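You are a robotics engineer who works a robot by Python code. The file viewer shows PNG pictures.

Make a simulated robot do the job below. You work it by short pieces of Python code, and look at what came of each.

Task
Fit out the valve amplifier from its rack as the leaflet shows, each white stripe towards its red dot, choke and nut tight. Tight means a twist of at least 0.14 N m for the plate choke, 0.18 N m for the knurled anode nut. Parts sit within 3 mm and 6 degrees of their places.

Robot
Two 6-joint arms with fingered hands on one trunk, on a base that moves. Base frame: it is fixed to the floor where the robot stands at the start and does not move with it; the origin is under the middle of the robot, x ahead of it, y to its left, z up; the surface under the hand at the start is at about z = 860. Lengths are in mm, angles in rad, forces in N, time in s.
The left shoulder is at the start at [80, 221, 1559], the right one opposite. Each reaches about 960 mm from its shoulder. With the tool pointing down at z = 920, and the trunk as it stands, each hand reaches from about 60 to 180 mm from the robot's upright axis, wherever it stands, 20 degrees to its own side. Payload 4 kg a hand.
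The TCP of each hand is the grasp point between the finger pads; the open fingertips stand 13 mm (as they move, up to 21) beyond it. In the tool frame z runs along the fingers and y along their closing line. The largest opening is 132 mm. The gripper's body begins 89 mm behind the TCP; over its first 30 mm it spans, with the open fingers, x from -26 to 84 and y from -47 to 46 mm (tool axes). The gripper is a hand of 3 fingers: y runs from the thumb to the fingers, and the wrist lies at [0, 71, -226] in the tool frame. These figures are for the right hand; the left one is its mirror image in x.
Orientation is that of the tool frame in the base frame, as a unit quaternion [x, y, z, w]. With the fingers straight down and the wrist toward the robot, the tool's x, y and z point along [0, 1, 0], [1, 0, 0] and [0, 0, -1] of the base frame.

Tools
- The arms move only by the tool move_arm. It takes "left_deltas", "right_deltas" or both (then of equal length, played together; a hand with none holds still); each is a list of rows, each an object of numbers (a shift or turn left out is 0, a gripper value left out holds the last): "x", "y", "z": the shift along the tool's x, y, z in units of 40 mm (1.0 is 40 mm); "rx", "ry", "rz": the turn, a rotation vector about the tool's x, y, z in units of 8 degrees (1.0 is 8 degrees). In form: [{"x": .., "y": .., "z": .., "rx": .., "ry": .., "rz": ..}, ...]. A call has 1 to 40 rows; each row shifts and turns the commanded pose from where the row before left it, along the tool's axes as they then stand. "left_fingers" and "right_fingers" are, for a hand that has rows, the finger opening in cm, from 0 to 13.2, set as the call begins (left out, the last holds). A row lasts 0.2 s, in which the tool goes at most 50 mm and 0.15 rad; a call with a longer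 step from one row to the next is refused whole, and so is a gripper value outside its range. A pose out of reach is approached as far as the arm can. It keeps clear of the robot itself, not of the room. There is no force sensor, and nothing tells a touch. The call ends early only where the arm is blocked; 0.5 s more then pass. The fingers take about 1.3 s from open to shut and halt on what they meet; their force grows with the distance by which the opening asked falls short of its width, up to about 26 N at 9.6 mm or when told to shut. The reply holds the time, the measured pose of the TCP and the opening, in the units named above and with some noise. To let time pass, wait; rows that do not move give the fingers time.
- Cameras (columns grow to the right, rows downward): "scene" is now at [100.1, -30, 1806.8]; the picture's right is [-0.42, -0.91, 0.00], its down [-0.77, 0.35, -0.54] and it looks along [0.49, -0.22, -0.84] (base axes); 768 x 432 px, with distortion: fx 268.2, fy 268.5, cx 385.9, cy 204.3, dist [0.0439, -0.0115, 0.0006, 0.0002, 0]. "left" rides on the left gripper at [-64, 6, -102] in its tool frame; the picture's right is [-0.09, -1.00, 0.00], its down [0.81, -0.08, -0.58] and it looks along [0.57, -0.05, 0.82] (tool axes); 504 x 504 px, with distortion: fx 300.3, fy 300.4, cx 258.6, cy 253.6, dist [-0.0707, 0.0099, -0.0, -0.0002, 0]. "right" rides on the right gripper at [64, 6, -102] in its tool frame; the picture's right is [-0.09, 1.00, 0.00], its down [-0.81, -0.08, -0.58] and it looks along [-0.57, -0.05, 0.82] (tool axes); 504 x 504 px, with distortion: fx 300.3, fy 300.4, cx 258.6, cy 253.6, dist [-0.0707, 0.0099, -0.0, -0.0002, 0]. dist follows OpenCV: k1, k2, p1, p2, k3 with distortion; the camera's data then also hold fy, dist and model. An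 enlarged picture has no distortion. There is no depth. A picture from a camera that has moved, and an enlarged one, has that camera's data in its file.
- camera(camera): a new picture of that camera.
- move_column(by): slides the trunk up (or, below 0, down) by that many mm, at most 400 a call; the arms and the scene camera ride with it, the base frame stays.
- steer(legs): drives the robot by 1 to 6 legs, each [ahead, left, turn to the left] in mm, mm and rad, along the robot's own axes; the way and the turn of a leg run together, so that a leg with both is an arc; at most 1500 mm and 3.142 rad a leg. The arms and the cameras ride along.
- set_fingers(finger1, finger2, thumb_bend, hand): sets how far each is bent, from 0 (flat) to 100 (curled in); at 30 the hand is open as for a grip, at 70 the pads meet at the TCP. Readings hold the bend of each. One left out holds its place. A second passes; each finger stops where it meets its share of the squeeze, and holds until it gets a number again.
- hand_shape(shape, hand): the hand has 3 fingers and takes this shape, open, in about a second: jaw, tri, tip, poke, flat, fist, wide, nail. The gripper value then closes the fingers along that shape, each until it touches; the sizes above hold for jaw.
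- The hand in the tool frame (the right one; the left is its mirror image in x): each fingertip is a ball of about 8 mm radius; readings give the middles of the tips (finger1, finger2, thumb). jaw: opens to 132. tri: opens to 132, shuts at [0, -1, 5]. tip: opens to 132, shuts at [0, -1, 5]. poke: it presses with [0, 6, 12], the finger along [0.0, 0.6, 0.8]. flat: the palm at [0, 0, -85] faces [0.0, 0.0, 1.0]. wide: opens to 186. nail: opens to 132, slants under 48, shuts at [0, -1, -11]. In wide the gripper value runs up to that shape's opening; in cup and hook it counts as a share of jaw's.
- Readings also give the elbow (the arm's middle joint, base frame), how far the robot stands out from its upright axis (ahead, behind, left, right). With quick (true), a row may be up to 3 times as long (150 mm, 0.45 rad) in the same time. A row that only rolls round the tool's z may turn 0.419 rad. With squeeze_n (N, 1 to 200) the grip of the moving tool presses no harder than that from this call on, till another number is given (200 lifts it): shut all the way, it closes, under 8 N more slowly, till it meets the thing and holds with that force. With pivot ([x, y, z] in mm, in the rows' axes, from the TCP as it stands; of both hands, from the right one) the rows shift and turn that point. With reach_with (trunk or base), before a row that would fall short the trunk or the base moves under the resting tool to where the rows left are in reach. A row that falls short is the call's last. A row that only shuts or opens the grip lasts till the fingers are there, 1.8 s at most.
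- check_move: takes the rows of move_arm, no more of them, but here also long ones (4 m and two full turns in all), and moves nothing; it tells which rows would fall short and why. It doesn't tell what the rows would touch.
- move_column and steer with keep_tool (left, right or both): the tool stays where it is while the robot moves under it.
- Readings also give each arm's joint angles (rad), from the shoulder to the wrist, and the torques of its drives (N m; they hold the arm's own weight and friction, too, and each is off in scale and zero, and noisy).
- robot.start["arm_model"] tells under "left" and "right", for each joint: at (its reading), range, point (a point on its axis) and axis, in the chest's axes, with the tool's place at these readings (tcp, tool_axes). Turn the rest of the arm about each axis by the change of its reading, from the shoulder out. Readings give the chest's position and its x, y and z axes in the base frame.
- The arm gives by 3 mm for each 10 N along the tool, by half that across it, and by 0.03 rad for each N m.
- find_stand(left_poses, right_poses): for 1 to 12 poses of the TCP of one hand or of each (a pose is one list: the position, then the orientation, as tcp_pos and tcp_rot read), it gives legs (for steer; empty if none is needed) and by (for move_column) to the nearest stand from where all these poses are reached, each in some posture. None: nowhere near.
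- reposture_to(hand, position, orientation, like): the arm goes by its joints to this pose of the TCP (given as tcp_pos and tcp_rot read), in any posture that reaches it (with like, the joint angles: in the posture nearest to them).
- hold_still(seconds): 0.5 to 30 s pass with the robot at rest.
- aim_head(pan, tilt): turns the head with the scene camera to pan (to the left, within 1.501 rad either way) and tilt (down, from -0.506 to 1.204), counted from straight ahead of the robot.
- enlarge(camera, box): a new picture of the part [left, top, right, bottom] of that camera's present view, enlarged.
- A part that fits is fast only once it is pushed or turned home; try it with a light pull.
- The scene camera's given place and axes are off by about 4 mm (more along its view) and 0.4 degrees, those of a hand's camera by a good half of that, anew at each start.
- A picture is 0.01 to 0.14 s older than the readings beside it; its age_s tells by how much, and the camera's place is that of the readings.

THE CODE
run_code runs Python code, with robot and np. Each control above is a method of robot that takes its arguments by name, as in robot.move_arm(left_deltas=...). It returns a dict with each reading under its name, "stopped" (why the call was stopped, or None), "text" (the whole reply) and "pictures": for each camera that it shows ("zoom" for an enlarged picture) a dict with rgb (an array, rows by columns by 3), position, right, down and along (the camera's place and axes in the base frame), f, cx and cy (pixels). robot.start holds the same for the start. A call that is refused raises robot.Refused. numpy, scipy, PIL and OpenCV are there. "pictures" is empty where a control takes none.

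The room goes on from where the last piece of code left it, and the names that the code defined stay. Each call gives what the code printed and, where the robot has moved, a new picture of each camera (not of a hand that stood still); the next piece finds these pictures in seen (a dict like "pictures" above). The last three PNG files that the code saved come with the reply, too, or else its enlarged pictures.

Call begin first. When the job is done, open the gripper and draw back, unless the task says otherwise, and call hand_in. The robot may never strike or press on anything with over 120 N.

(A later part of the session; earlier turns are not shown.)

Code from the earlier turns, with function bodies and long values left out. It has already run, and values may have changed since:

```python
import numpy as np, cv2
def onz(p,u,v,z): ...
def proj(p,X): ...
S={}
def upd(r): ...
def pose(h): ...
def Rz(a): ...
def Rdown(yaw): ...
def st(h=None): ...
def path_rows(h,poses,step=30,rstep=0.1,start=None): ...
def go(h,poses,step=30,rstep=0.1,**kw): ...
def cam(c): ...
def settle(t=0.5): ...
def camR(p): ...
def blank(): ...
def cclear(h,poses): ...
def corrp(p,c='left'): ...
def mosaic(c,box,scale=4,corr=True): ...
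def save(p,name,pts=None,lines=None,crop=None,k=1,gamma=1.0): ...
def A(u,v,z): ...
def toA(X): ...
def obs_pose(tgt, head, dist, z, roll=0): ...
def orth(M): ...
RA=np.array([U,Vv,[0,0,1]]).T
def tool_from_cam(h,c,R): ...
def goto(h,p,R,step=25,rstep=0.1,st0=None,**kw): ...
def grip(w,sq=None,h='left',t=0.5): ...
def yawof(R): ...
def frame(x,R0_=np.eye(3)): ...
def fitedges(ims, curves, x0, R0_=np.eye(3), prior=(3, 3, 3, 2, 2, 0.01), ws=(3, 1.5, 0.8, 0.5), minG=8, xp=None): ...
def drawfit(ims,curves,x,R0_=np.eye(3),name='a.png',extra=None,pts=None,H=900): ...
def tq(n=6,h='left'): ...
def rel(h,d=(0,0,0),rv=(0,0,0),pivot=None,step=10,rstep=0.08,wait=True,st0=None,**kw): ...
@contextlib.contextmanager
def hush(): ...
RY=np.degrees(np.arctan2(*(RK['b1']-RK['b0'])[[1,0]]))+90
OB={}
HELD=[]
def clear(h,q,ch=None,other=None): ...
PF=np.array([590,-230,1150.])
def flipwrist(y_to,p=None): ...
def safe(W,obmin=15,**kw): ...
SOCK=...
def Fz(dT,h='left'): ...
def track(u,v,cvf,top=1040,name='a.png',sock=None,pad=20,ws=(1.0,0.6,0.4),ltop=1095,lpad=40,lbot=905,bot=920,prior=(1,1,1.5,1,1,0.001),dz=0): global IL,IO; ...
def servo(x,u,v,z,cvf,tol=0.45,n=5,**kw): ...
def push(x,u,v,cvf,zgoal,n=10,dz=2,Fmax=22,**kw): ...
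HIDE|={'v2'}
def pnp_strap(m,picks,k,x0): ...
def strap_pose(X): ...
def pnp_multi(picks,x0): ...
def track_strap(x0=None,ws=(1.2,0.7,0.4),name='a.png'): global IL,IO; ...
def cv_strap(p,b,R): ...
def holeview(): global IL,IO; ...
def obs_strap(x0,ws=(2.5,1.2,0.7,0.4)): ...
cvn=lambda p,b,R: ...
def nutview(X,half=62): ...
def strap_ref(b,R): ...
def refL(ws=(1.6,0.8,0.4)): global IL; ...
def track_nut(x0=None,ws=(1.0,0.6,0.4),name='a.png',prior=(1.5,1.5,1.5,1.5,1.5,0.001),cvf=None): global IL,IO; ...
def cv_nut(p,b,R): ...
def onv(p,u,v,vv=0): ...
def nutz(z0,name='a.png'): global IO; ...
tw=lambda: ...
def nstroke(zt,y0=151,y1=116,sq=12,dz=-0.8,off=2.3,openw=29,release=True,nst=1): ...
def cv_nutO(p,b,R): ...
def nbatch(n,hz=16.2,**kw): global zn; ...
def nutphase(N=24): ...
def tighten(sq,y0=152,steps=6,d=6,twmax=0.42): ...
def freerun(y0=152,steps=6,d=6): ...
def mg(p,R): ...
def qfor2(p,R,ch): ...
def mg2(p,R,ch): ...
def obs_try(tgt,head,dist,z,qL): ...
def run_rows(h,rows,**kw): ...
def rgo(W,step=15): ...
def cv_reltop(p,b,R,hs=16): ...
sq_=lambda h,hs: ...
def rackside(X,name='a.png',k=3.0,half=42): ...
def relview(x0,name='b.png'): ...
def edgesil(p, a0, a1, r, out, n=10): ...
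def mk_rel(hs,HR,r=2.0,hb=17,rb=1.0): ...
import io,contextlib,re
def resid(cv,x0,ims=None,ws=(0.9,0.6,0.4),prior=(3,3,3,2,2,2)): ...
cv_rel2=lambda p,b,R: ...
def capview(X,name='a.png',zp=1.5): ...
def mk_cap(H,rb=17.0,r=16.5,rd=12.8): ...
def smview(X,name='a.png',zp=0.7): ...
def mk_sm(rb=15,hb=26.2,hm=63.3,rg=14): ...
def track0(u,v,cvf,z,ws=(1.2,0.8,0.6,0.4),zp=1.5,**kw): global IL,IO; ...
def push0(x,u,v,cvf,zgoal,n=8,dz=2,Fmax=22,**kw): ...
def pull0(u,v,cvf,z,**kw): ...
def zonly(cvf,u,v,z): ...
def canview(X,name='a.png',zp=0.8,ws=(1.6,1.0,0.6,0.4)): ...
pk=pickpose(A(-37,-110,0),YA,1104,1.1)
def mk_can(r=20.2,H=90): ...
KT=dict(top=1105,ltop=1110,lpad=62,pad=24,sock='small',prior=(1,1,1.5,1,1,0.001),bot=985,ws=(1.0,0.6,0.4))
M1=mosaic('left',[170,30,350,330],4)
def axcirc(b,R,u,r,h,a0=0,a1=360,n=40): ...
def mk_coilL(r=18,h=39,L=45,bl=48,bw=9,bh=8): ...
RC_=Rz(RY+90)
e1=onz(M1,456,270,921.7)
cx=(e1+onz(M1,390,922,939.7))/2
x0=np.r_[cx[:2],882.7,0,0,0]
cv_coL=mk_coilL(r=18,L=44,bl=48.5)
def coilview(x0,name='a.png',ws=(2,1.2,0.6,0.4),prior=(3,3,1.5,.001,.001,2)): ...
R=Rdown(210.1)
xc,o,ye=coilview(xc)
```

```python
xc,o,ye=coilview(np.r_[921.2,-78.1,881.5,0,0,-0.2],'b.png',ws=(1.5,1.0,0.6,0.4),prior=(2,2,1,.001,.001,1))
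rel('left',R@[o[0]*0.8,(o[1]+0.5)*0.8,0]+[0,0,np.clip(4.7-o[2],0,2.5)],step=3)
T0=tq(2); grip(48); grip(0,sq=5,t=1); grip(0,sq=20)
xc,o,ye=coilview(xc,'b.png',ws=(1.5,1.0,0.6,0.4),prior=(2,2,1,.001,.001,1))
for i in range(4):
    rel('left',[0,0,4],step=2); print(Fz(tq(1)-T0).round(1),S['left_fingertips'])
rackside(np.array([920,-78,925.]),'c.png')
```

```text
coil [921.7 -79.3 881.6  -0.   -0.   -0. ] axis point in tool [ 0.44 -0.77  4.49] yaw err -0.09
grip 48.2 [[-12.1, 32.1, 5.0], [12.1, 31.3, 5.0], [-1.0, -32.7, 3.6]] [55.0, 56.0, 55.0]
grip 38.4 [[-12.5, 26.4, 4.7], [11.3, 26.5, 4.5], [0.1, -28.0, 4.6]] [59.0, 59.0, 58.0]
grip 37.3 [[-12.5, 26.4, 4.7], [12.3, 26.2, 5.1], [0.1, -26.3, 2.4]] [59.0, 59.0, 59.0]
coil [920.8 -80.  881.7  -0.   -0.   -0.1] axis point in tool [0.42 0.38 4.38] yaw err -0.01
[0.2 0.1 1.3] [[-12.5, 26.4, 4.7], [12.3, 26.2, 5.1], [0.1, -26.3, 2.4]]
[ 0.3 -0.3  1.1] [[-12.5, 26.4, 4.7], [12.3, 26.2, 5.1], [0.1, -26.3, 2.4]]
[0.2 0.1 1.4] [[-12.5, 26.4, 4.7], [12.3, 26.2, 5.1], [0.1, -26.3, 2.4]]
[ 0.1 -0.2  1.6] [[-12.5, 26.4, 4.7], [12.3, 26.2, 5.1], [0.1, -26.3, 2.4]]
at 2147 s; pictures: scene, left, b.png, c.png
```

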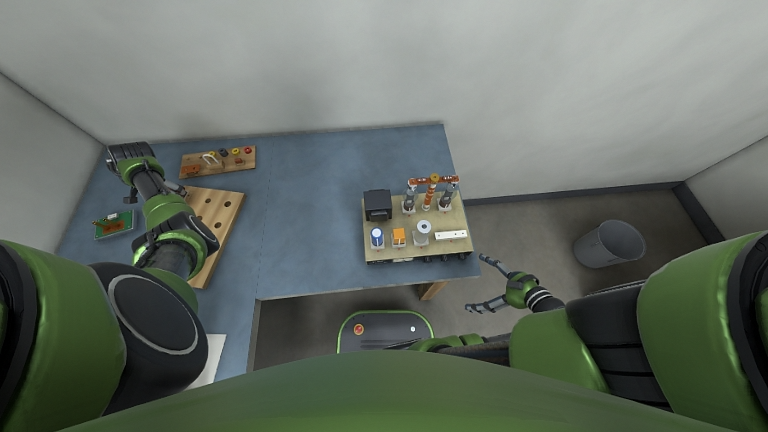

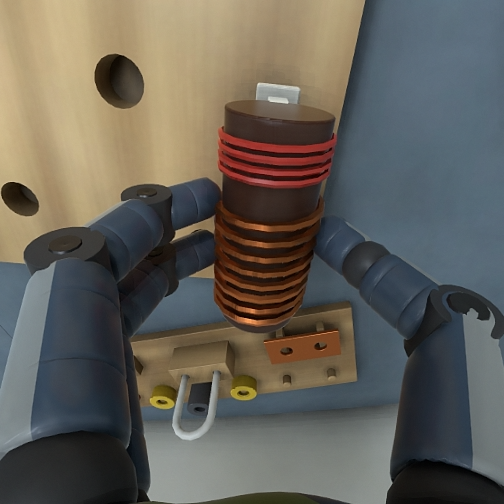

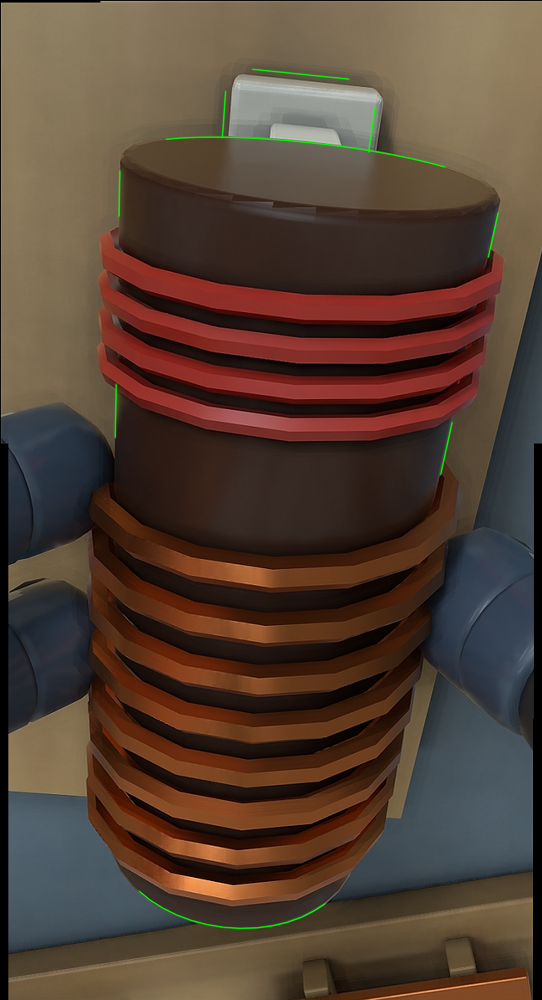

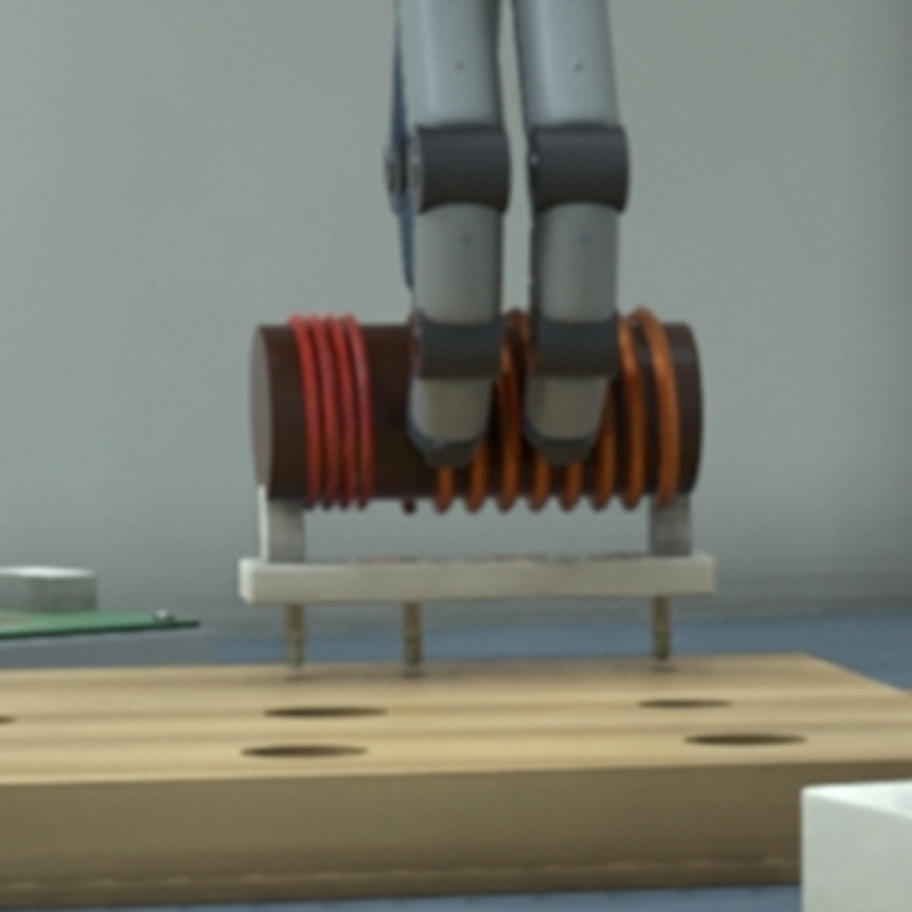

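```python
import inspect
print(st())
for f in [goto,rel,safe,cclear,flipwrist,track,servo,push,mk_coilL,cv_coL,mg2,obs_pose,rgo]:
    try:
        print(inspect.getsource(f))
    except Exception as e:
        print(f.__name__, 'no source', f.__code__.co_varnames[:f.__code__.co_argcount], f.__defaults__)
print(OB.keys()); print(HELD)
blank()
```

```text
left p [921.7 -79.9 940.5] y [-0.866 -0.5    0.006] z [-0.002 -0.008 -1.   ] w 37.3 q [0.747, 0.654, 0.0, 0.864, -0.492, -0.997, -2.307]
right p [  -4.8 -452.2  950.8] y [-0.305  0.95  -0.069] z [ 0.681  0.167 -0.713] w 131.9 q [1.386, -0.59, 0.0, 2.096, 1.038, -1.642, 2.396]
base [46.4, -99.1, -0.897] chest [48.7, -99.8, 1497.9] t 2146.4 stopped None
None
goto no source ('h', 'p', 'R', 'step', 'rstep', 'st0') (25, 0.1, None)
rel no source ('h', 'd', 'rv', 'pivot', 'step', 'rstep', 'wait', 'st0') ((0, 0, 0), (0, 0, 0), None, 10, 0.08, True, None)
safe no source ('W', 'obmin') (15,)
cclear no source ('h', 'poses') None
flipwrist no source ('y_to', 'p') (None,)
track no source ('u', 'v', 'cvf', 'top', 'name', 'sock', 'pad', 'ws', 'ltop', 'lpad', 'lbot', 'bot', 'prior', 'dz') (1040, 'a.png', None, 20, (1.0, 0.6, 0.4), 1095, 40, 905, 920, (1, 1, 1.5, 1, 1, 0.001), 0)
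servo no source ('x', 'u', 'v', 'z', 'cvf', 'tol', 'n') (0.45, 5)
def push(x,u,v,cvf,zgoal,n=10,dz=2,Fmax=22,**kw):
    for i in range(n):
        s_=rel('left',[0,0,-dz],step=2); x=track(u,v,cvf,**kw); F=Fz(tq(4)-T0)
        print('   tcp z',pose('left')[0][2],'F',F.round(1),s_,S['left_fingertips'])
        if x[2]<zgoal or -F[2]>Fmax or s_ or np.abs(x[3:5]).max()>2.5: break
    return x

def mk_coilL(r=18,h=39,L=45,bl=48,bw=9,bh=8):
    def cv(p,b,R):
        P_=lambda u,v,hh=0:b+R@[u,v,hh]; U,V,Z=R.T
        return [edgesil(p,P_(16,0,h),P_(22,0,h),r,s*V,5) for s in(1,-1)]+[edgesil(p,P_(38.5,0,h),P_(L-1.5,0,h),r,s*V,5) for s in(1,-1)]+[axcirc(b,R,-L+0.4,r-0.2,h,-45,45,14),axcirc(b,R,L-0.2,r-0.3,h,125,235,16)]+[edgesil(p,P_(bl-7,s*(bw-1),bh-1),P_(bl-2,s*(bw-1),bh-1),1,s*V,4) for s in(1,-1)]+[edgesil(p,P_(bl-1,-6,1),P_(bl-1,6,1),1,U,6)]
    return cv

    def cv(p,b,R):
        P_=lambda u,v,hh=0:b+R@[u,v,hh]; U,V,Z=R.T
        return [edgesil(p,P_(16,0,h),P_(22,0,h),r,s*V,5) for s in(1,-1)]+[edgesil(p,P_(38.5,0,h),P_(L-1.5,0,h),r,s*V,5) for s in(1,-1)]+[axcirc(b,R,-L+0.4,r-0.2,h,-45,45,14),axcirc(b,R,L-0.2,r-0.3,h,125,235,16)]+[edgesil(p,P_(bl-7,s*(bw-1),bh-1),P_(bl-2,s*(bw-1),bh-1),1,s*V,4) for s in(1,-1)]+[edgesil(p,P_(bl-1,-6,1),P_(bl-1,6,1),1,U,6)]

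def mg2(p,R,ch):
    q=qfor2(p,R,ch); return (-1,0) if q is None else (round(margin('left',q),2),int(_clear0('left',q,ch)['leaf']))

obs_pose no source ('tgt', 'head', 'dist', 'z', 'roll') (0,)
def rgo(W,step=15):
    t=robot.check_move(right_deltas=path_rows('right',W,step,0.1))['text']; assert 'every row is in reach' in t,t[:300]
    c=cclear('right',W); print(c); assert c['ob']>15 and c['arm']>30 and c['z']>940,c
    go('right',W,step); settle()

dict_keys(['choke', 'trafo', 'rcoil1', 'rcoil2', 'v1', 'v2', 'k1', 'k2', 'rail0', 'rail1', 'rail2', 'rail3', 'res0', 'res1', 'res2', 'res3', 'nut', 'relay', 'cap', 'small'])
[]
at 2147 s; pictures: blank.png
```

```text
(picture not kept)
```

```python
for k,v in OB.items(): print(k,v)
print(SOCK, HIDE)
print(A(60,-110,932), RA)
ps=[cam('left'),cam('scene')]
import PIL.Image as I
I.fromarray(ps[0]['rgb']).save('a.png'); I.fromarray(ps[1]['rgb']).save('b.png')
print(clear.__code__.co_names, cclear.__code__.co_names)
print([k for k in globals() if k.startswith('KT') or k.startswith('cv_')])
```

```text
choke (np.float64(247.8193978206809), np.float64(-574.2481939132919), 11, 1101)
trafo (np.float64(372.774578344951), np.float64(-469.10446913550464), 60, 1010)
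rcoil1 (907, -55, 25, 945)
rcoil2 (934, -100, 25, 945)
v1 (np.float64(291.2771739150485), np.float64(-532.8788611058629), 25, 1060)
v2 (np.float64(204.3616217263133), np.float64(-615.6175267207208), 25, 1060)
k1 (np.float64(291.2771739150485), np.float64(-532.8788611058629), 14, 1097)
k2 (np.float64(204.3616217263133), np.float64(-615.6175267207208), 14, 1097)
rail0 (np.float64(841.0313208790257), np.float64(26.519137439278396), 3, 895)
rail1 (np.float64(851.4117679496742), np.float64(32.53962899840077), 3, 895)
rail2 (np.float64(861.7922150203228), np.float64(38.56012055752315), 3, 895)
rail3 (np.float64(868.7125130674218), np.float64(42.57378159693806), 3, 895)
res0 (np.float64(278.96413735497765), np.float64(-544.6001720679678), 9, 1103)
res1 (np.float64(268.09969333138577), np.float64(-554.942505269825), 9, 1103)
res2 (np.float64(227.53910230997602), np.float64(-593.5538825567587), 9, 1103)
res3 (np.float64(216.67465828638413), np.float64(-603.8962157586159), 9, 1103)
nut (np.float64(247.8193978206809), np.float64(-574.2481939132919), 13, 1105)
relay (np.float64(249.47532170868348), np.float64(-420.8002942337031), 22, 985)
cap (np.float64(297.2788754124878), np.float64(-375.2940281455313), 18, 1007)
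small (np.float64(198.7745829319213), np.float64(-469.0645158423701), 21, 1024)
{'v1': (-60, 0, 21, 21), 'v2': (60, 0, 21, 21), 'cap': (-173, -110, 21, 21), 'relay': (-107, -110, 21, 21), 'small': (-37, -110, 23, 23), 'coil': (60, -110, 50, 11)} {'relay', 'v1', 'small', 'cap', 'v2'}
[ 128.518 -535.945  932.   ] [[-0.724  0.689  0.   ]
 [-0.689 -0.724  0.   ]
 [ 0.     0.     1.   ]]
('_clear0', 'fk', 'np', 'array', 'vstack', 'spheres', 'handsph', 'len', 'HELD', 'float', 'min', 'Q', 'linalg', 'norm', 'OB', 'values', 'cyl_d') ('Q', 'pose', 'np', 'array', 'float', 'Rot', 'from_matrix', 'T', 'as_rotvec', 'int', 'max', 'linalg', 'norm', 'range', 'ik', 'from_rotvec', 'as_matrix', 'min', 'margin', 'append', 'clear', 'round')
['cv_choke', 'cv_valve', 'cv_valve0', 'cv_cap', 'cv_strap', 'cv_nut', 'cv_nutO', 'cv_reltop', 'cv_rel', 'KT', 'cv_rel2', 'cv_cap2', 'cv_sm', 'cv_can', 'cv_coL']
at 2147 s; pictures: a.png, b.png
```

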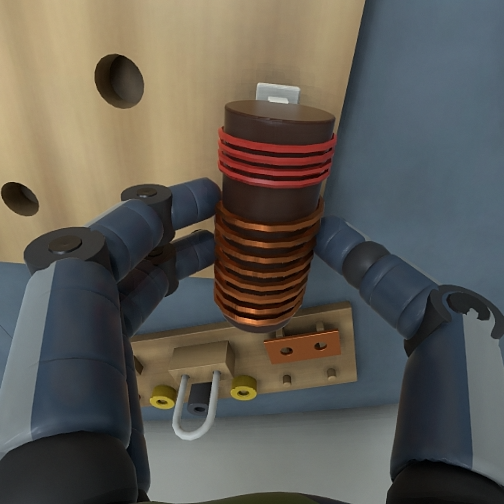

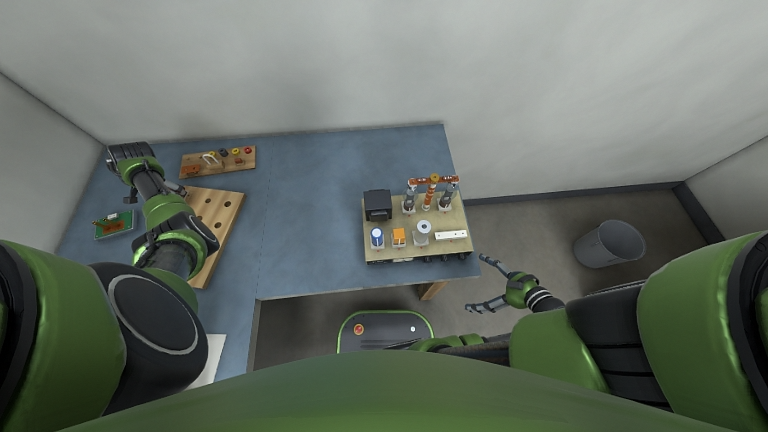

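```python
import dis
dis.dis(clear)
print(KT)
blank()
```

```text
1
                POP_JUMP_IF_FALSE      266 (to L5)

  19            LOAD_GLOBAL              4 (np)
                LOAD_ATTR                7 (array + NULL|self)
                LOAD_GLOBAL             16 (HELD)
                GET_ITER
                LOAD_FAST_AND_CLEAR      9 (v)
                SWAP                     2
        L1:     BUILD_LIST               0
                SWAP                     2
                GET_ITER
        L2:     FOR_ITER                45 (to L3)
                STORE_FAST               9 (v)
                BUILD_LIST               0
                LOAD_FAST_LOAD_FAST     86 (p, R)
                LOAD_GLOBAL              4 (np)
                LOAD_ATTR                7 (array + NULL|self)
                LOAD_FAST                9 (v)
                LOAD_CONST               0 (None)
                LOAD_CONST               3 (3)
                BINARY_SLICE
                LOAD_GLOBAL             18 (float)
                CALL                     2
                BINARY_OP                4 (@)
                BINARY_OP                0 (+)
                LIST_EXTEND              1
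                LOAD_FAST                9 (v)
                LOAD_CONST               3 (3)
                BINARY_SUBSCR
                LIST_APPEND              1
                CALL_INTRINSIC_1         6 (INTRINSIC_LIST_TO_TUPLE)
                LIST_APPEND              2
                JUMP_BACKWARD           47 (to L2)
        L3:     END_FOR
                POP_TOP
        L4:     SWAP                     2
                STORE_FAST               9 (v)
                CALL                     1
                STORE_FAST              10 (hs)
                LOAD_GLOBAL              4 (np)
                LOAD_ATTR                9 (vstack + NULL|self)
                LOAD_FAST_LOAD_FAST    138 (s, hs)
                BUILD_LIST               2
                CALL                     1
                STORE_FAST_LOAD_FAST   138 (s, hs)
                LOAD_CONST               0 (None)
                LOAD_CONST               0 (None)
                BUILD_SLICE              2
                LOAD_CONST               4 (2)
                BUILD_TUPLE              2
                BINARY_SUBSCR
                LOAD_FAST               10 (hs)
                LOAD_CONST               0 (None)
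                LOAD_CONST               0 (None)
                BUILD_SLICE              2
                LOAD_CONST               3 (3)
                BUILD_TUPLE              2
                BINARY_SUBSCR
                BINARY_OP               10 (-)
                LOAD_ATTR               21 (min + NULL|self)
                CALL                     0
                LOAD_FAST                4 (d)
                LOAD_CONST               5 ('heldz')
                STORE_SUBSCR

  20            LOAD_GLOBAL             11 (spheres + NULL)
                LOAD_CONST               6 ('right')
                LOAD_GLOBAL             23 (Q + NULL)
                LOAD_CONST               6 ('right')
                CALL                     1
                CALL                     2
                STORE_FAST              11 (o)
                LOAD_GLOBAL             21 (min + NULL)
                LOAD_FAST                4 (d)
                LOAD_CONST               7 ('arm')
                BINARY_SUBSCR
                LOAD_GLOBAL              4 (np)
                LOAD_ATTR               24 (linalg)
                LOAD_ATTR               27 (norm + NULL|self)
                LOAD_FAST               10 (hs)
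                LOAD_CONST               0 (None)
                LOAD_CONST               0 (None)
                BUILD_SLICE              2
                LOAD_CONST               0 (None)
                LOAD_CONST               0 (None)
                LOAD_CONST               3 (3)
                BUILD_SLICE              2
                BUILD_TUPLE              3
                BINARY_SUBSCR
                LOAD_FAST               11 (o)
                LOAD_CONST               0 (None)
                LOAD_CONST               0 (None)
                LOAD_CONST               0 (None)
                BUILD_SLICE              2
                LOAD_CONST               0 (None)
                LOAD_CONST               3 (3)
                BUILD_SLICE              2
                BUILD_TUPLE              3
                BINARY_SUBSCR
                BINARY_OP               10 (-)
                LOAD_CONST               4 (2)
                LOAD_CONST               8 (('axis',))
                CALL_KW                  2
                LOAD_FAST               10 (hs)
                LOAD_CONST               0 (None)
                LOAD_CONST               0 (None)
                BUILD_SLICE              2
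                LOAD_CONST               3 (3)
                LOAD_CONST               0 (None)
                BUILD_SLICE              2
                BUILD_TUPLE              2
                BINARY_SUBSCR
                BINARY_OP               10 (-)
                LOAD_FAST               11 (o)
                LOAD_CONST               0 (None)
                LOAD_CONST               0 (None)
                LOAD_CONST               0 (None)
                BUILD_SLICE              2
                LOAD_CONST               3 (3)
                BUILD_TUPLE              3
                BINARY_SUBSCR
                BINARY_OP               10 (-)
                LOAD_ATTR               21 (min + NULL|self)
                CALL                     0
                CALL                     2
                LOAD_FAST                4 (d)
                LOAD_CONST               7 ('arm')
                STORE_SUBSCR

  21    L5:     LOAD_GLOBAL             21 (min + NULL)
                LOAD_GLOBAL             28 (OB)
                LOAD_ATTR               31 (values + NULL|self)
                CALL                     0
                GET_ITER
                LOAD_FAST_AND_CLEAR     11 (o)
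                SWAP                     2
        L6:     BUILD_LIST               0
                SWAP                     2
                GET_ITER
        L7:     FOR_ITER                29 (to L8)
                STORE_FAST              11 (o)
                LOAD_GLOBAL             33 (cyl_d + NULL)
                LOAD_FAST                8 (s)
                BUILD_LIST               1
                LOAD_FAST               11 (o)
                LIST_EXTEND              1
                CALL_INTRINSIC_1         6 (INTRINSIC_LIST_TO_TUPLE)
                CALL_FUNCTION_EX         0
                LOAD_ATTR               21 (min + NULL|self)
                CALL                     0
                LIST_APPEND              2
                JUMP_BACKWARD           31 (to L7)
        L8:     END_FOR
                POP_TOP
        L9:     SWAP                     2
                STORE_FAST              11 (o)
                LOAD_CONST               9 (999)
                BUILD_LIST               1
                BINARY_OP                0 (+)
                CALL                     1
                LOAD_FAST                4 (d)
                LOAD_CONST              10 ('ob')
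                STORE_SUBSCR
                LOAD_FAST                4 (d)
                RETURN_VALUE

  --   L10:     SWAP                     2
                POP_TOP

  19            SWAP                     2
                STORE_FAST               9 (v)
                RERAISE                  0

  --   L11:     SWAP                     2
                POP_TOP

  21            SWAP                     2
                STORE_FAST              11 (o)
                RERAISE                  0
ExceptionTable:
  L1 to L4 -> L10 [4]
  L6 to L9 -> L11 [4]
{'top': 1040, 'ltop': 1043, 'lpad': 62, 'pad': 24, 'sock': 'small', 'prior': (1, 1, 1.5, 1, 1, 0.001), 'bot': 920, 'ws': (1.0, 0.6, 0.4)}
at 2147 s; pictures: blank.png
```

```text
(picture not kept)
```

```python
del OB['rcoil1'],OB['rcoil2']
HELD[:]=[(x,0,4,22) for x in(-28,0,28)]+[(x,0,42,13) for x in(-40,-14,14,40)]
p,R=pose('left')
print(rel('left',[0,0,30],step=8))
W=[(np.array([900,-85,1010.]),Rdown(212)),(np.array([720,-150,1070.]),Rdown(212))]
print(cclear('left',W))
print(robot.check_move(left_deltas=path_rows('left',W,20,0.1))['text'][:300])
blank()
```

```text
None
{'leaf': 131, 'wall': 259, 'z': 988, 'arm': 205, 'heldz': 955, 'ob': 98, 'err': np.float64(0.0), 'margin': 0.33}
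every row is in reach
left fingertips at the last pose, as now bent (base frame): [[692.0, -154.0, 1065.0], [705.0, -174.0, 1065.0], [742.0, -136.0, 1067.0]]
at 2149 s; pictures: scene, left, blank.png
```

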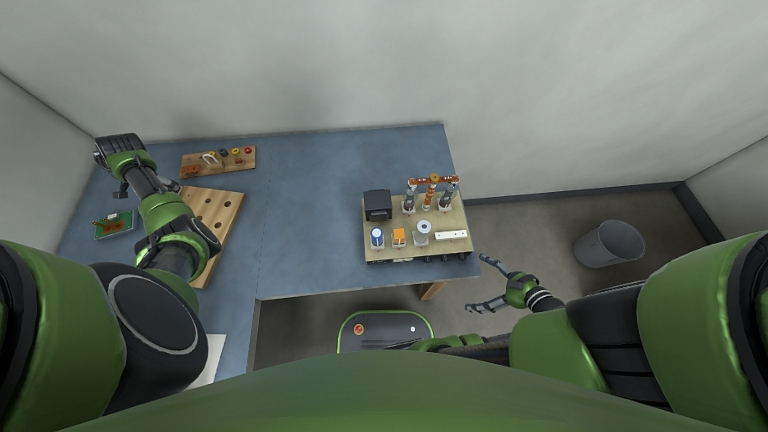

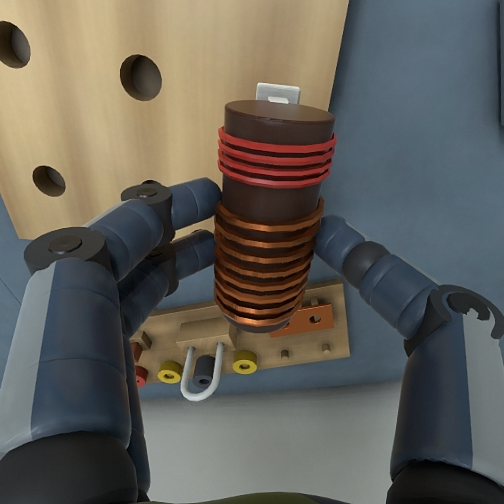

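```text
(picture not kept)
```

```python
print(go('left',W,20)); settle(); st()
r=robot.move_column(by=85); upd(r); print(r['text'][:300]); settle(); st()
blank()
```

```text
{'stopped': None, 'text': "time_s: 2152.1\nleft_tcp_pos: [720.4, -150.6, 1072.4]\nleft_tcp_rot: [0.874, -0.486, -0.003, -0.002]\nleft_grip_width: 37.3\nleft_shape: jaw\nleft_bend: [59.0, 59.0, 59.0]\nleft_fingertips: [[-12.5, 26.4, 4.7], [12.3, 26.2, 5.1], [0.1, -26.3, 2.4]]\nleft_joint angles: [0.501, 0.218, 0.0, 1.937, -0.56, -1.684, -2.391]\nleft_joint torques: [-2.6, 13.58, 0.61, 5.05, -0.74, 0.03, -0.12]\nleft_elbow: [374.1, -70.2, 1139.9]\nright_tcp_pos: [-4.9, -452.2, 950.7]\nright_tcp_rot: [-0.156, 0.912, 0.028, 0.378]\nright_grip_width: 131.9\nright_shape: jaw\nright_bend: [30.0, 30.0, 30.0]\nright_fingertips: [[12.3, 74.1, 4.3], [-12.9, 74.3, 5.7], [-0.1, -75.1, 4.4]]\nright_joint angles: [1.382, -0.592, 0.0, 2.098, 1.038, -1.641, 2.398]\nright_joint torques: [0.42, -3.2, -0.28, 6.16, 0.75, -0.19, 0.12]\nright_elbow: [36.6, -166.0, 1166.0]\nleft joints allow a turn about the tool's z of: [0.698, -0.524]\ntrunk travel left (down, up): [-751.0, 89.0]\nrobot x, y, heading: [46.4, -99.1, -0.897]\nstands out: [515.0, 290.0, 565.0, 428.0]\nchest position: [47.9, -100.6, 1499.9]\nchest axes: [[0.6237, -0.7817, -0.0015], [0.7817, 0.6237, -0.001], [0.0017, -0.0005, 1.0]]\nhead pan, tilt: [0.0, 1.101]", 'time_s': 2152.1, 'left_tcp_pos': [720.4, -150.6, 1072.4], 'left_tcp_rot': [0.874, -0.486, -0.003, -0.002], 'left_grip_width': 37.3, 'left_shape': 'jaw', 'left_bend': [59.0, 59.0, 59.0], 'left_fingertips': [[-12.5, 26.4, 4.7], [12.3, 26.2, 5.1], [0.1, -26.3, 2.4]], 'left_joint angles': [0.501, 0.218, 0.0, 1.937, -0.56, -1.684, -2.391], 'left_joint torques': [-2.6, 13.58, 0.61, 5.05, -0.74, 0.03, -0.12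], 'left_elbow': [374.1, -70.2, 1139.9], 'right_tcp_pos': [-4.9, -452.2, 950.7], 'right_tcp_rot': [-0.156, 0.912, 0.028, 0.378], 'right_grip_width': 131.9, 'right_shape': 'jaw', 'right_bend': [30.0, 30.0, 30.0], 'right_fingertips': [[12.3, 74.1, 4.3], [-12.9, 74.3, 5.7], [-0.1, -75.1, 4.4]], 'right_joint angles': [1.382, -0.592, 0.0, 2.098, 1.038, -1.641, 2.398], 'right_joint torques': [0.42, -3.2, -0.28, 6.16, 0.75, -0.19, 0.12], 'right_elbow': [36.6, -166.0, 1166.0], "left joints allow a turn about the tool's z of": [0.698, -0.524], 'trunk travel left (down, up)': [-751.0, 89.0], 'robot x, y, heading': [46.4, -99.1, -0.897], 'stands out': [515.0, 290.0, 565.0, 428.0], 'chest position': [47.9, -100.6, 1499.9], 'chest axes': [[0.6237, -0.7817, -0.0015], [0.7817, 0.6237, -0.001], [0.0017, -0.0005, 1.0]], 'head pan, tilt': [0.0, 1.101], 'pictures': {}}
left p [ 720.1 -150.8 1072.4] y [-0.849 -0.528 -0.001] z [-0.003  0.006 -1.   ] w 37.3 q [0.501, 0.218, 0.0, 1.937, -0.56, -1.684, -2.391]
right p [  -5.1 -452.3  950.7] y [-0.305  0.95  -0.068] z [ 0.68   0.167 -0.714] w 131.9 q [1.382, -0.592, 0.0, 2.098, 1.038, -1.641, 2.396]
base [46.4, -99.1, -0.897] chest [47.6, -100.6, 1499.9] t 2152.6 stopped None
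time_s: 2154.1
left_tcp_pos: [718.8, -150.3, 1154.9]
left_tcp_rot: [0.874, -0.486, -0.004, -0.002]
left_grip_width: 37.3
left_shape: jaw
left_bend: [60.0, 60.0, 59.0]
left_fingertips: [[-11.6, 25.6, 3.6], [11.8, 25.2, 3.8], [0.2, -26.7, 4.3]]
left_joint angles: [0.499, 0.218, 0.0, 1.937, -0.56, -1.6
left p [ 720.1 -151.8 1156.1] y [-0.849 -0.528 -0.001] z [-0.003  0.006 -1.   ] w 37.3 q [0.499, 0.218, 0.0, 1.939, -0.56, -1.688, -2.393]
right p [  -4.9 -451.  1035.5] y [-0.305  0.95  -0.069] z [ 0.681  0.167 -0.713] w 131.9 q [1.384, -0.592, 0.0, 2.101, 1.038, -1.642, 2.398]
base [46.4, -99.1, -0.897] chest [47.8, -99.4, 1584.0] t 2154.6 stopped None
at 2155 s; pictures: scene, right, left, blank.png
```

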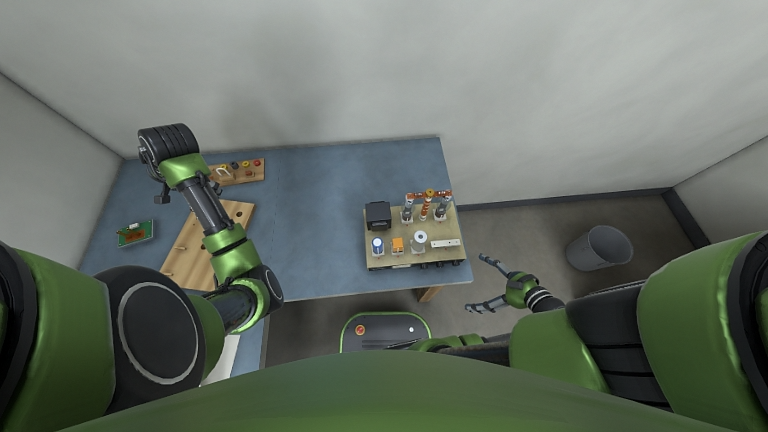

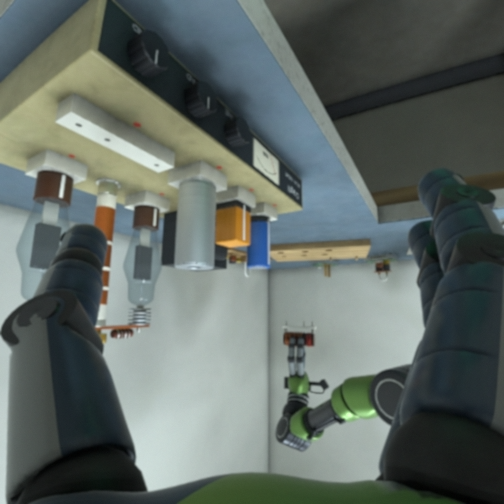

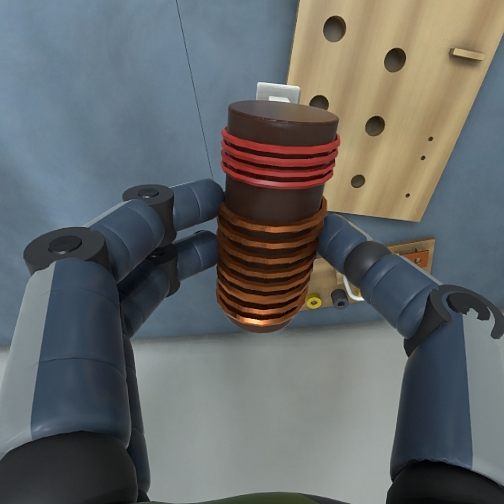

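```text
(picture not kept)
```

```python
import dis
W=[(np.array(PF,float)+[0,0,20],Rdown(212))]
print(PF, cclear('left',W))
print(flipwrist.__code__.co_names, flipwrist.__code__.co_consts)
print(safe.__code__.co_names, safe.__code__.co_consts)
blank()
```

```text
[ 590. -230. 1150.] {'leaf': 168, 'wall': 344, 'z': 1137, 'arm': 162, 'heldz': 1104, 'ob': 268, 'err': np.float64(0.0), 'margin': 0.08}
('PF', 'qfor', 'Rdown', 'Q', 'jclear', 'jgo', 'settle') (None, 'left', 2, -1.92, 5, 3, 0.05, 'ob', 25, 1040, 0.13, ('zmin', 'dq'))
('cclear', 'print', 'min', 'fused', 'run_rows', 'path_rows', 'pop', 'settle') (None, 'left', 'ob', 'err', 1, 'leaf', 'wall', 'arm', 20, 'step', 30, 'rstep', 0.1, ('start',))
at 2155 s; pictures: blank.png
```

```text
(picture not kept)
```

```python
safe([(np.array(PF,float),Rdown(212))]); st()
print(flipwrist(85)); st()
blank()
```

```text
{'leaf': 168, 'wall': 344, 'z': 1128, 'arm': 158, 'heldz': 1095, 'ob': 256, 'err': np.float64(0.0), 'margin': 0.13}
left p [ 590.7 -228.6 1150.2] y [-0.849 -0.528  0.002] z [-0.001 -0.002 -1.   ] w 37.3 q [0.152, 0.044, 0.0, 2.145, -0.709, -1.878, -2.169]
right p [  -5.5 -451.8 1035.3] y [-0.303  0.95  -0.068] z [ 0.682  0.167 -0.713] w 131.9 q [1.384, -0.592, 0.0, 2.101, 1.038, -1.642, 2.4]
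base [46.4, -99.1, -0.897] chest [47.0, -99.6, 1584.0] t 2157.5 stopped None
clear {'leaf': 163, 'wall': 245, 'z': 1127, 'arm': 158, 'heldz': 1089, 'ob': 233}
None
left p [ 591.5 -234.4 1146.4] y [0.084 0.996 0.   ] z [ 0.  0. -1.] w 37.3 q [0.497, 0.045, 0.0, 2.129, 0.688, -1.843, 2.194]
right p [  -5.2 -451.8 1035.3] y [-0.304  0.95  -0.066] z [ 0.681  0.168 -0.713] w 131.9 q [1.382, -0.592, 0.0, 2.101, 1.038, -1.641, 2.4]
base [46.4, -99.1, -0.897] chest [47.2, -99.4, 1584.0] t 2165.4 stopped None
at 2165 s; pictures: scene, left, blank.png
```

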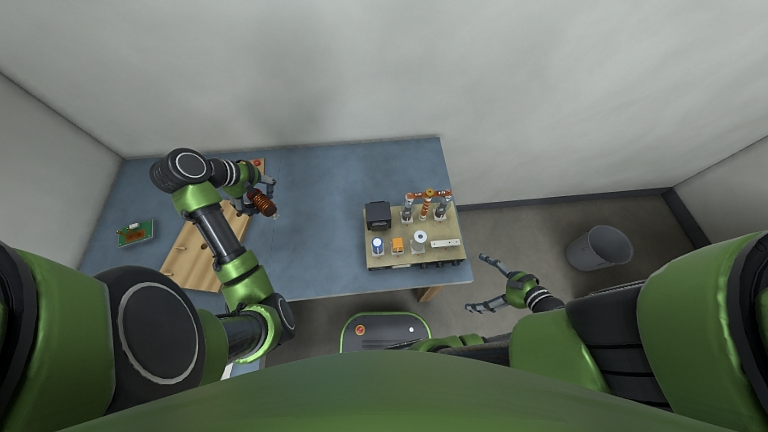

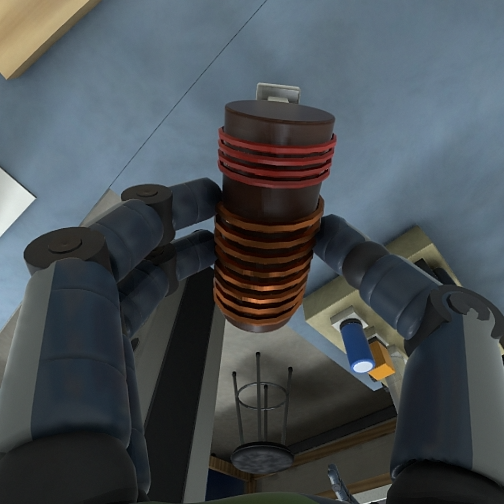

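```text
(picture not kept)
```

```python
print(toA(pose('right')[0]))
W=[(np.array([420,-320,1130.]),Rdown(55)),(A(-60,-130,1110),Rdown(20)),(A(30,-130,1095),Rdown(-10)),(A(65,-112,1070),Rdown(-25)),(A(61,-110,1020),Rdown(-36)),(A(61,-110,1000),Rdown(-46.4)),(A(61,-110,976),Rdown(-46.4))]
for i in range(1,len(W)+1): print(i,cclear('left',W[:i]))
rows=path_rows('left',W,40,0.15); print(len(rows))
print(robot.check_move(left_deltas=rows)['text'][:400])
blank()
```

```text
[  98.834 -263.143 1035.3  ]
1 {'leaf': 169, 'wall': 355, 'z': 1108, 'arm': 143, 'heldz': 1075, 'ob': 106, 'err': np.float64(0.0), 'margin': 0.16}
2 {'leaf': 169, 'wall': 355, 'z': 1088, 'arm': 102, 'heldz': 1055, 'ob': 31, 'err': np.float64(0.0), 'margin': 0.16}
3 {'leaf': 169, 'wall': 355, 'z': 1073, 'arm': 53, 'heldz': 1040, 'ob': 25, 'err': np.float64(0.0), 'margin': 0.15}
4 {'leaf': 169, 'wall': 355, 'z': 1048, 'arm': 26, 'heldz': 1015, 'ob': 25, 'err': np.float64(0.0), 'margin': 0.11}
5 {'leaf': 169, 'wall': 355, 'z': 998, 'arm': 26, 'heldz': 965, 'ob': 18, 'err': np.float64(0.0), 'margin': 0.11}
6 {'leaf': 169, 'wall': 355, 'z': 978, 'arm': 26, 'heldz': 945, 'ob': 18, 'err': np.float64(0.0), 'margin': 0.1}
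7 {'leaf': 169, 'wall': 355, 'z': 954, 'arm': 26, 'heldz': 921, 'ob': 18, 'err': np.float64(0.0), 'margin': 0.1}
23
every row is in reach
left fingertips at the last pose, as now bent (base frame): [[137.0, -564.0, 969.0], [154.0, -547.0, 969.0], [110.0, -518.0, 971.0]]
at 2165 s; pictures: scene, blank.png
```

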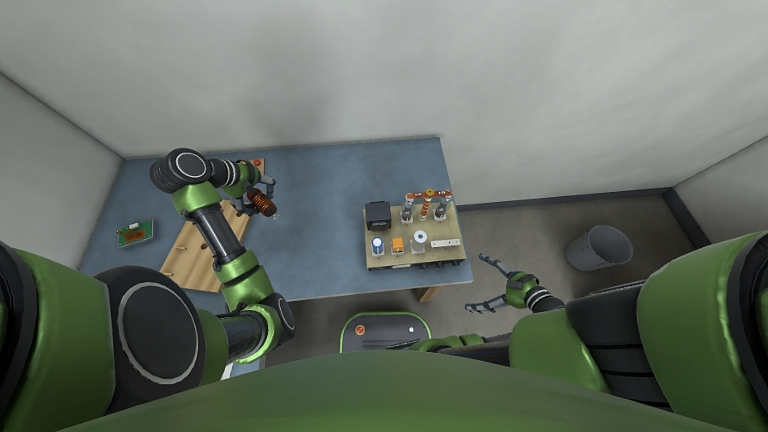

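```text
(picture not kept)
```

```python
pr,Rr=pose('right')
rgo([(pr+[0,0,-35]+RA@[0,-10,0],Rr)])
W=[(np.array([420,-320,1130.]),Rdown(55)),(A(-60,-135,1120),Rdown(20)),(A(30,-135,1105),Rdown(-10)),(A(66,-118,1075),Rdown(-25))]
safe(W); st()
blank()
```

```text
{'leaf': 461, 'wall': 612, 'z': 973, 'arm': 175, 'ob': 160, 'err': np.float64(0.0), 'margin': 0.39}
{'leaf': 169, 'wall': 355, 'z': 1053, 'arm': 56, 'heldz': 1020, 'ob': 34, 'err': np.float64(0.0), 'margin': 0.1}
left p [ 118.6 -534.  1073.2] y [ 0.906 -0.424 -0.004] z [-0.004  0.002 -1.   ] w 37.3 q [-0.829, 0.466, 0.0, 1.316, 0.719, -1.911, 1.492]
right p [ -15.2 -445.7  999.6] y [-0.303  0.95  -0.068] z [ 0.683  0.167 -0.711] w 131.9 q [1.447, -0.572, 0.0, 1.99, 1.023, -1.649, 2.286]
base [46.4, -99.1, -0.897] chest [45.3, -101.8, 1583.7] t 2173.6 stopped None
at 2174 s; pictures: scene, right, left, blank.png
```

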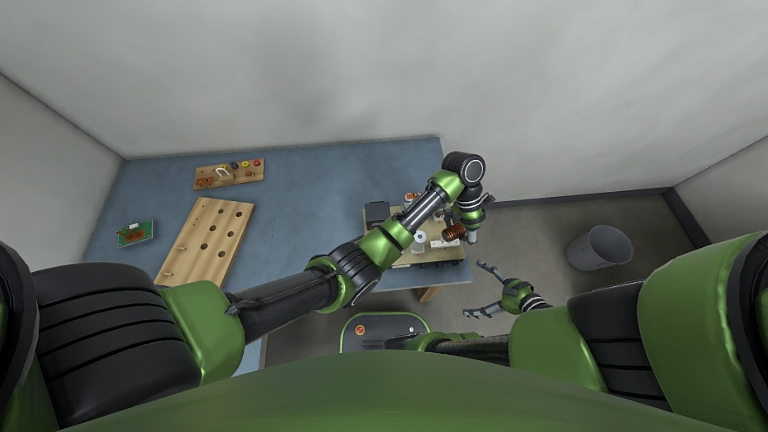

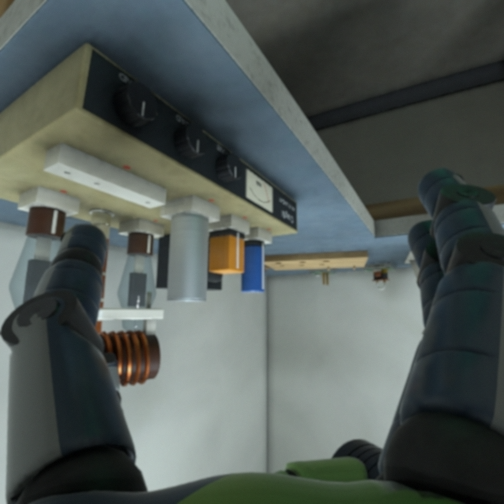

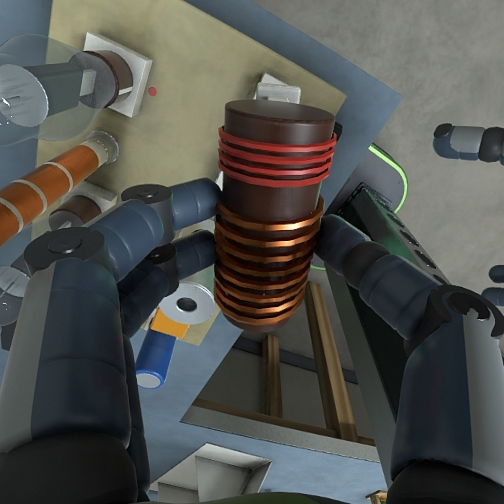

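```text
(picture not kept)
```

```python
p_=cam('right'); print(p_['position'],p_['along'])
tg=A(60,-110,950)
for head,dist,z in [(-12,260,1020),(-20,250,1020),(-30,240,1020),(-12,230,1010),(0,250,1020),(-5,250,1020),(-20,280,1020),(-30,280,1020)]:
    o=obs_pose(tg,head,dist,z)
    t=robot.check_move(right_deltas=path_rows('right',[o],15,0.1))['text']
    c=cclear('right',[o])
    print(head,dist,z,np.round(o[0]),'every row is in reach' in t,c, '' if 'every row' in t else t[:150])
blank()
```

```text
[-128.5 -473.5 1028.6] [ 0.955  0.237 -0.179]
-12 260 1020 [ 271. -566.  983.] False {'leaf': 480, 'wall': 212, 'z': 954, 'arm': -107, 'ob': -54, 'err': np.float64(24.1), 'margin': 0.0} right hand would fall short: row 15, 16, 17, 18, 19, 20, 21, 22, 23, 24, 25, 26, 27 (row 15: the arm would meet the other arm; short by 8.0 mm and 0.0
-20 250 1020 [ 256. -582.  982.] False {'leaf': 481, 'wall': 205, 'z': 956, 'arm': -114, 'ob': -58, 'err': np.float64(81.5), 'margin': 0.0} right hand would fall short: row 15, 16, 17, 18, 19, 20, 21, 22, 23, 24, 25, 26 (row 15: the arm would meet the other arm; short by 4.0 mm and 0.035 r
-30 240 1020 [ 238. -599.  980.] False {'leaf': 482, 'wall': 207, 'z': 955, 'arm': -115, 'ob': -54, 'err': np.float64(64.7), 'margin': 0.01} right hand would fall short: row 16, 17, 18, 19, 20, 21, 22, 23, 24 (row 16: the arm would meet the other arm; short by 13.0 mm and 0.105 rad; no clea
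-12 230 1010 [ 241. -560.  974.] False {'leaf': 480, 'wall': 184, 'z': 942, 'arm': -103, 'ob': -58, 'err': np.float64(26.6), 'margin': 0.0} right hand would fall short: row 16, 17, 18, 19, 20, 21, 22, 23, 24, 25, 26, 27 (row 16: the arm would meet the other arm; short by 9.0 mm and 0.087 r
0 250 1020 [ 264. -536.  982.] False {'leaf': 479, 'wall': 227, 'z': 944, 'arm': -93, 'ob': -53, 'err': np.float64(46.8), 'margin': 0.0} right hand would fall short: row 15, 16, 17, 18, 19, 20, 21, 22, 23, 24, 25, 26, 27, 28, 29 (row 15: the arm would meet the other arm; short by 4.0 mm
-5 250 1020 [ 264. -547.  982.] False {'leaf': 479, 'wall': 216, 'z': 947, 'arm': -101, 'ob': -57, 'err': np.float64(52.3), 'margin': 0.0} right hand would fall short: row 16, 17, 18, 19, 20, 21, 22, 23, 24, 25, 26, 27, 28, 29 (row 16: the arm would meet the other arm; short by 10.0 mm an
-20 280 1020 [ 283. -592.  985.] False {'leaf': 481, 'wall': 206, 'z': 960, 'arm': -105, 'ob': -59, 'err': np.float64(38.6), 'margin': 0.0} right hand would fall short: row 15, 16, 17, 18, 19, 20, 21, 22, 23, 24, 25, 26 (row 15: the arm would meet the other arm; short by 11.0 mm and 0.087 
-30 280 1020 [ 271. -618.  985.] False {'leaf': 483, 'wall': 198, 'z': 960, 'arm': -114, 'ob': -45, 'err': np.float64(137.1), 'margin': 0.0} right hand would fall short: row 15, 16, 17, 18, 19, 20, 21, 22, 23, 24 (row 15: the arm would meet the other arm; short by 13.0 mm and 0.087 rad; no
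at 2174 s; pictures: scene, blank.png
```

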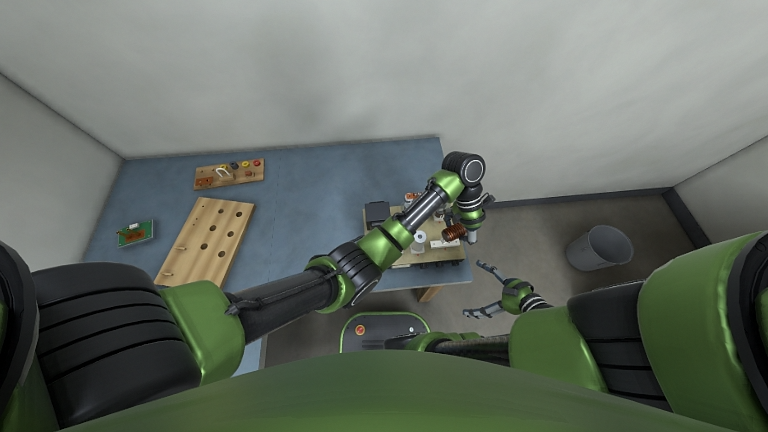

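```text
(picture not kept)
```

```python
for head,dist,z in [(-12,260,1020),(-20,250,1020),(-30,240,1020),(-12,230,1010),(0,250,1020),(-5,250,1020),(-20,280,1020),(-30,280,1020)]:
    o=obs_pose(tg,head+180,dist,z)
    t=robot.check_move(right_deltas=path_rows('right',[o],15,0.1))['text']
    c=cclear('right',[o])
    print(head,dist,z,np.round(o[0]),'every row is in reach' in t,c, '' if 'every row' in t else t[:150])
blank()
```

```text
-12 260 1020 [ -14. -506.  983.] True {'leaf': 451, 'wall': 590, 'z': 956, 'arm': 69, 'ob': 163, 'err': np.float64(0.0), 'margin': 0.45} 
-20 250 1020 [   1. -490.  982.] False {'leaf': 433, 'wall': 600, 'z': 955, 'arm': 56, 'ob': 142, 'err': np.float64(0.0), 'margin': 0.36} right hand would fall short: row 7 (row 7: the arm would meet the robot's body; short by 5.0 mm and 0.07 rad; no clear posture reaches the last pose f
-30 240 1020 [  19. -473.  980.] False {'leaf': 420, 'wall': 609, 'z': 932, 'arm': 53, 'ob': 134, 'err': np.float64(96.9), 'margin': 0.0} right hand would fall short: row 7, 8 (row 7: the arm would meet the robot's body; short by 6.0 mm and 0.105 rad; no clear posture reaches the last po
-12 230 1010 [  16. -512.  974.] False {'leaf': 456, 'wall': 565, 'z': 947, 'arm': 41, 'ob': 132, 'err': np.float64(0.0), 'margin': 0.34} right hand would fall short: row 5, 6 (row 5: the arm would meet the robot's body; short by 6.0 mm and 0.035 rad; no clear posture reaches the last po
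0 250 1020 [  -7. -536.  982.] True {'leaf': 472, 'wall': 553, 'z': 955, 'arm': 69, 'ob': 168, 'err': np.float64(0.0), 'margin': 0.43} 
-5 250 1020 [  -7. -524.  982.] True {'leaf': 467, 'wall': 565, 'z': 955, 'arm': 64, 'ob': 162, 'err': np.float64(0.0), 'margin': 0.42} 
-20 280 1020 [ -26. -480.  985.] True {'leaf': 416, 'wall': 615, 'z': 958, 'arm': 40, 'ob': 170, 'err': np.float64(0.0), 'margin': 0.36} 
-30 280 1020 [ -14. -454.  985.] False {'leaf': 394, 'wall': 617, 'z': 958, 'arm': -32, 'ob': 155, 'err': np.float64(0.0), 'margin': 0.16} right hand would fall short: row 6, 7, 8 (row 6: the arm would meet the other arm; short by 2.0 mm and 0.087 rad; another posture of the arm reaches t
at 2174 s; pictures: scene, blank.png
```

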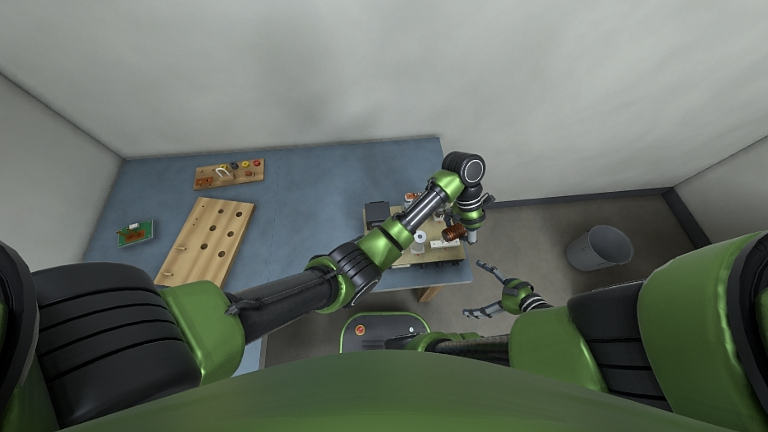

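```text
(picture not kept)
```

```python
rgo([obs_pose(tg,168,260,1020)])
W=[(A(64,-114,1030),Rdown(-34)),(A(62,-111,1004),Rdown(-46.4))]
print(cclear('left',W),cclear('left',W+[(A(61,-110,975),Rdown(-46.4))]))
print(robot.check_move(left_deltas=path_rows('left',W+[(A(61,-110,972),Rdown(-46.4))],15,0.1))['text'][:200])
blank()
```

```text
{'leaf': 451, 'wall': 590, 'z': 956, 'arm': 69, 'ob': 163, 'err': np.float64(0.0), 'margin': 0.45}
{'leaf': 370, 'wall': 402, 'z': 982, 'arm': 59, 'heldz': 949, 'ob': 20, 'err': np.float64(0.0), 'margin': 0.09} {'leaf': 370, 'wall': 401, 'z': 953, 'arm': 59, 'heldz': 920, 'ob': 19, 'err': np.float64(0.0), 'margin': 0.09}
every row is in reach
left fingertips at the last pose, as now bent (base frame): [[136.0, -564.0, 967.0], [154.0, -548.0, 967.0], [109.0, -518.0, 969.0]]
at 2176 s; pictures: scene, right, blank.png
```

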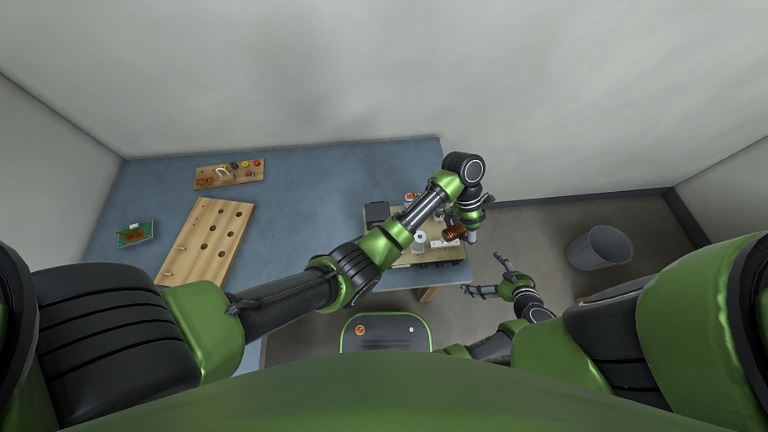

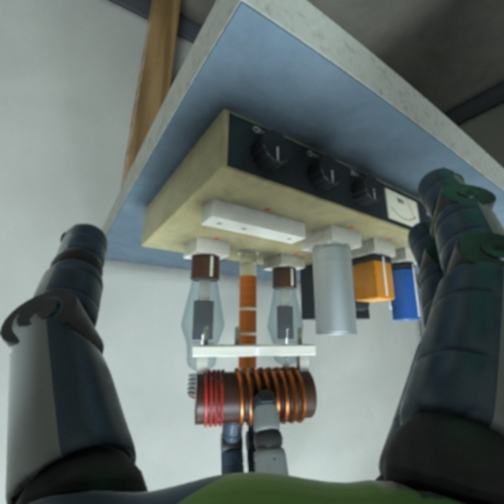

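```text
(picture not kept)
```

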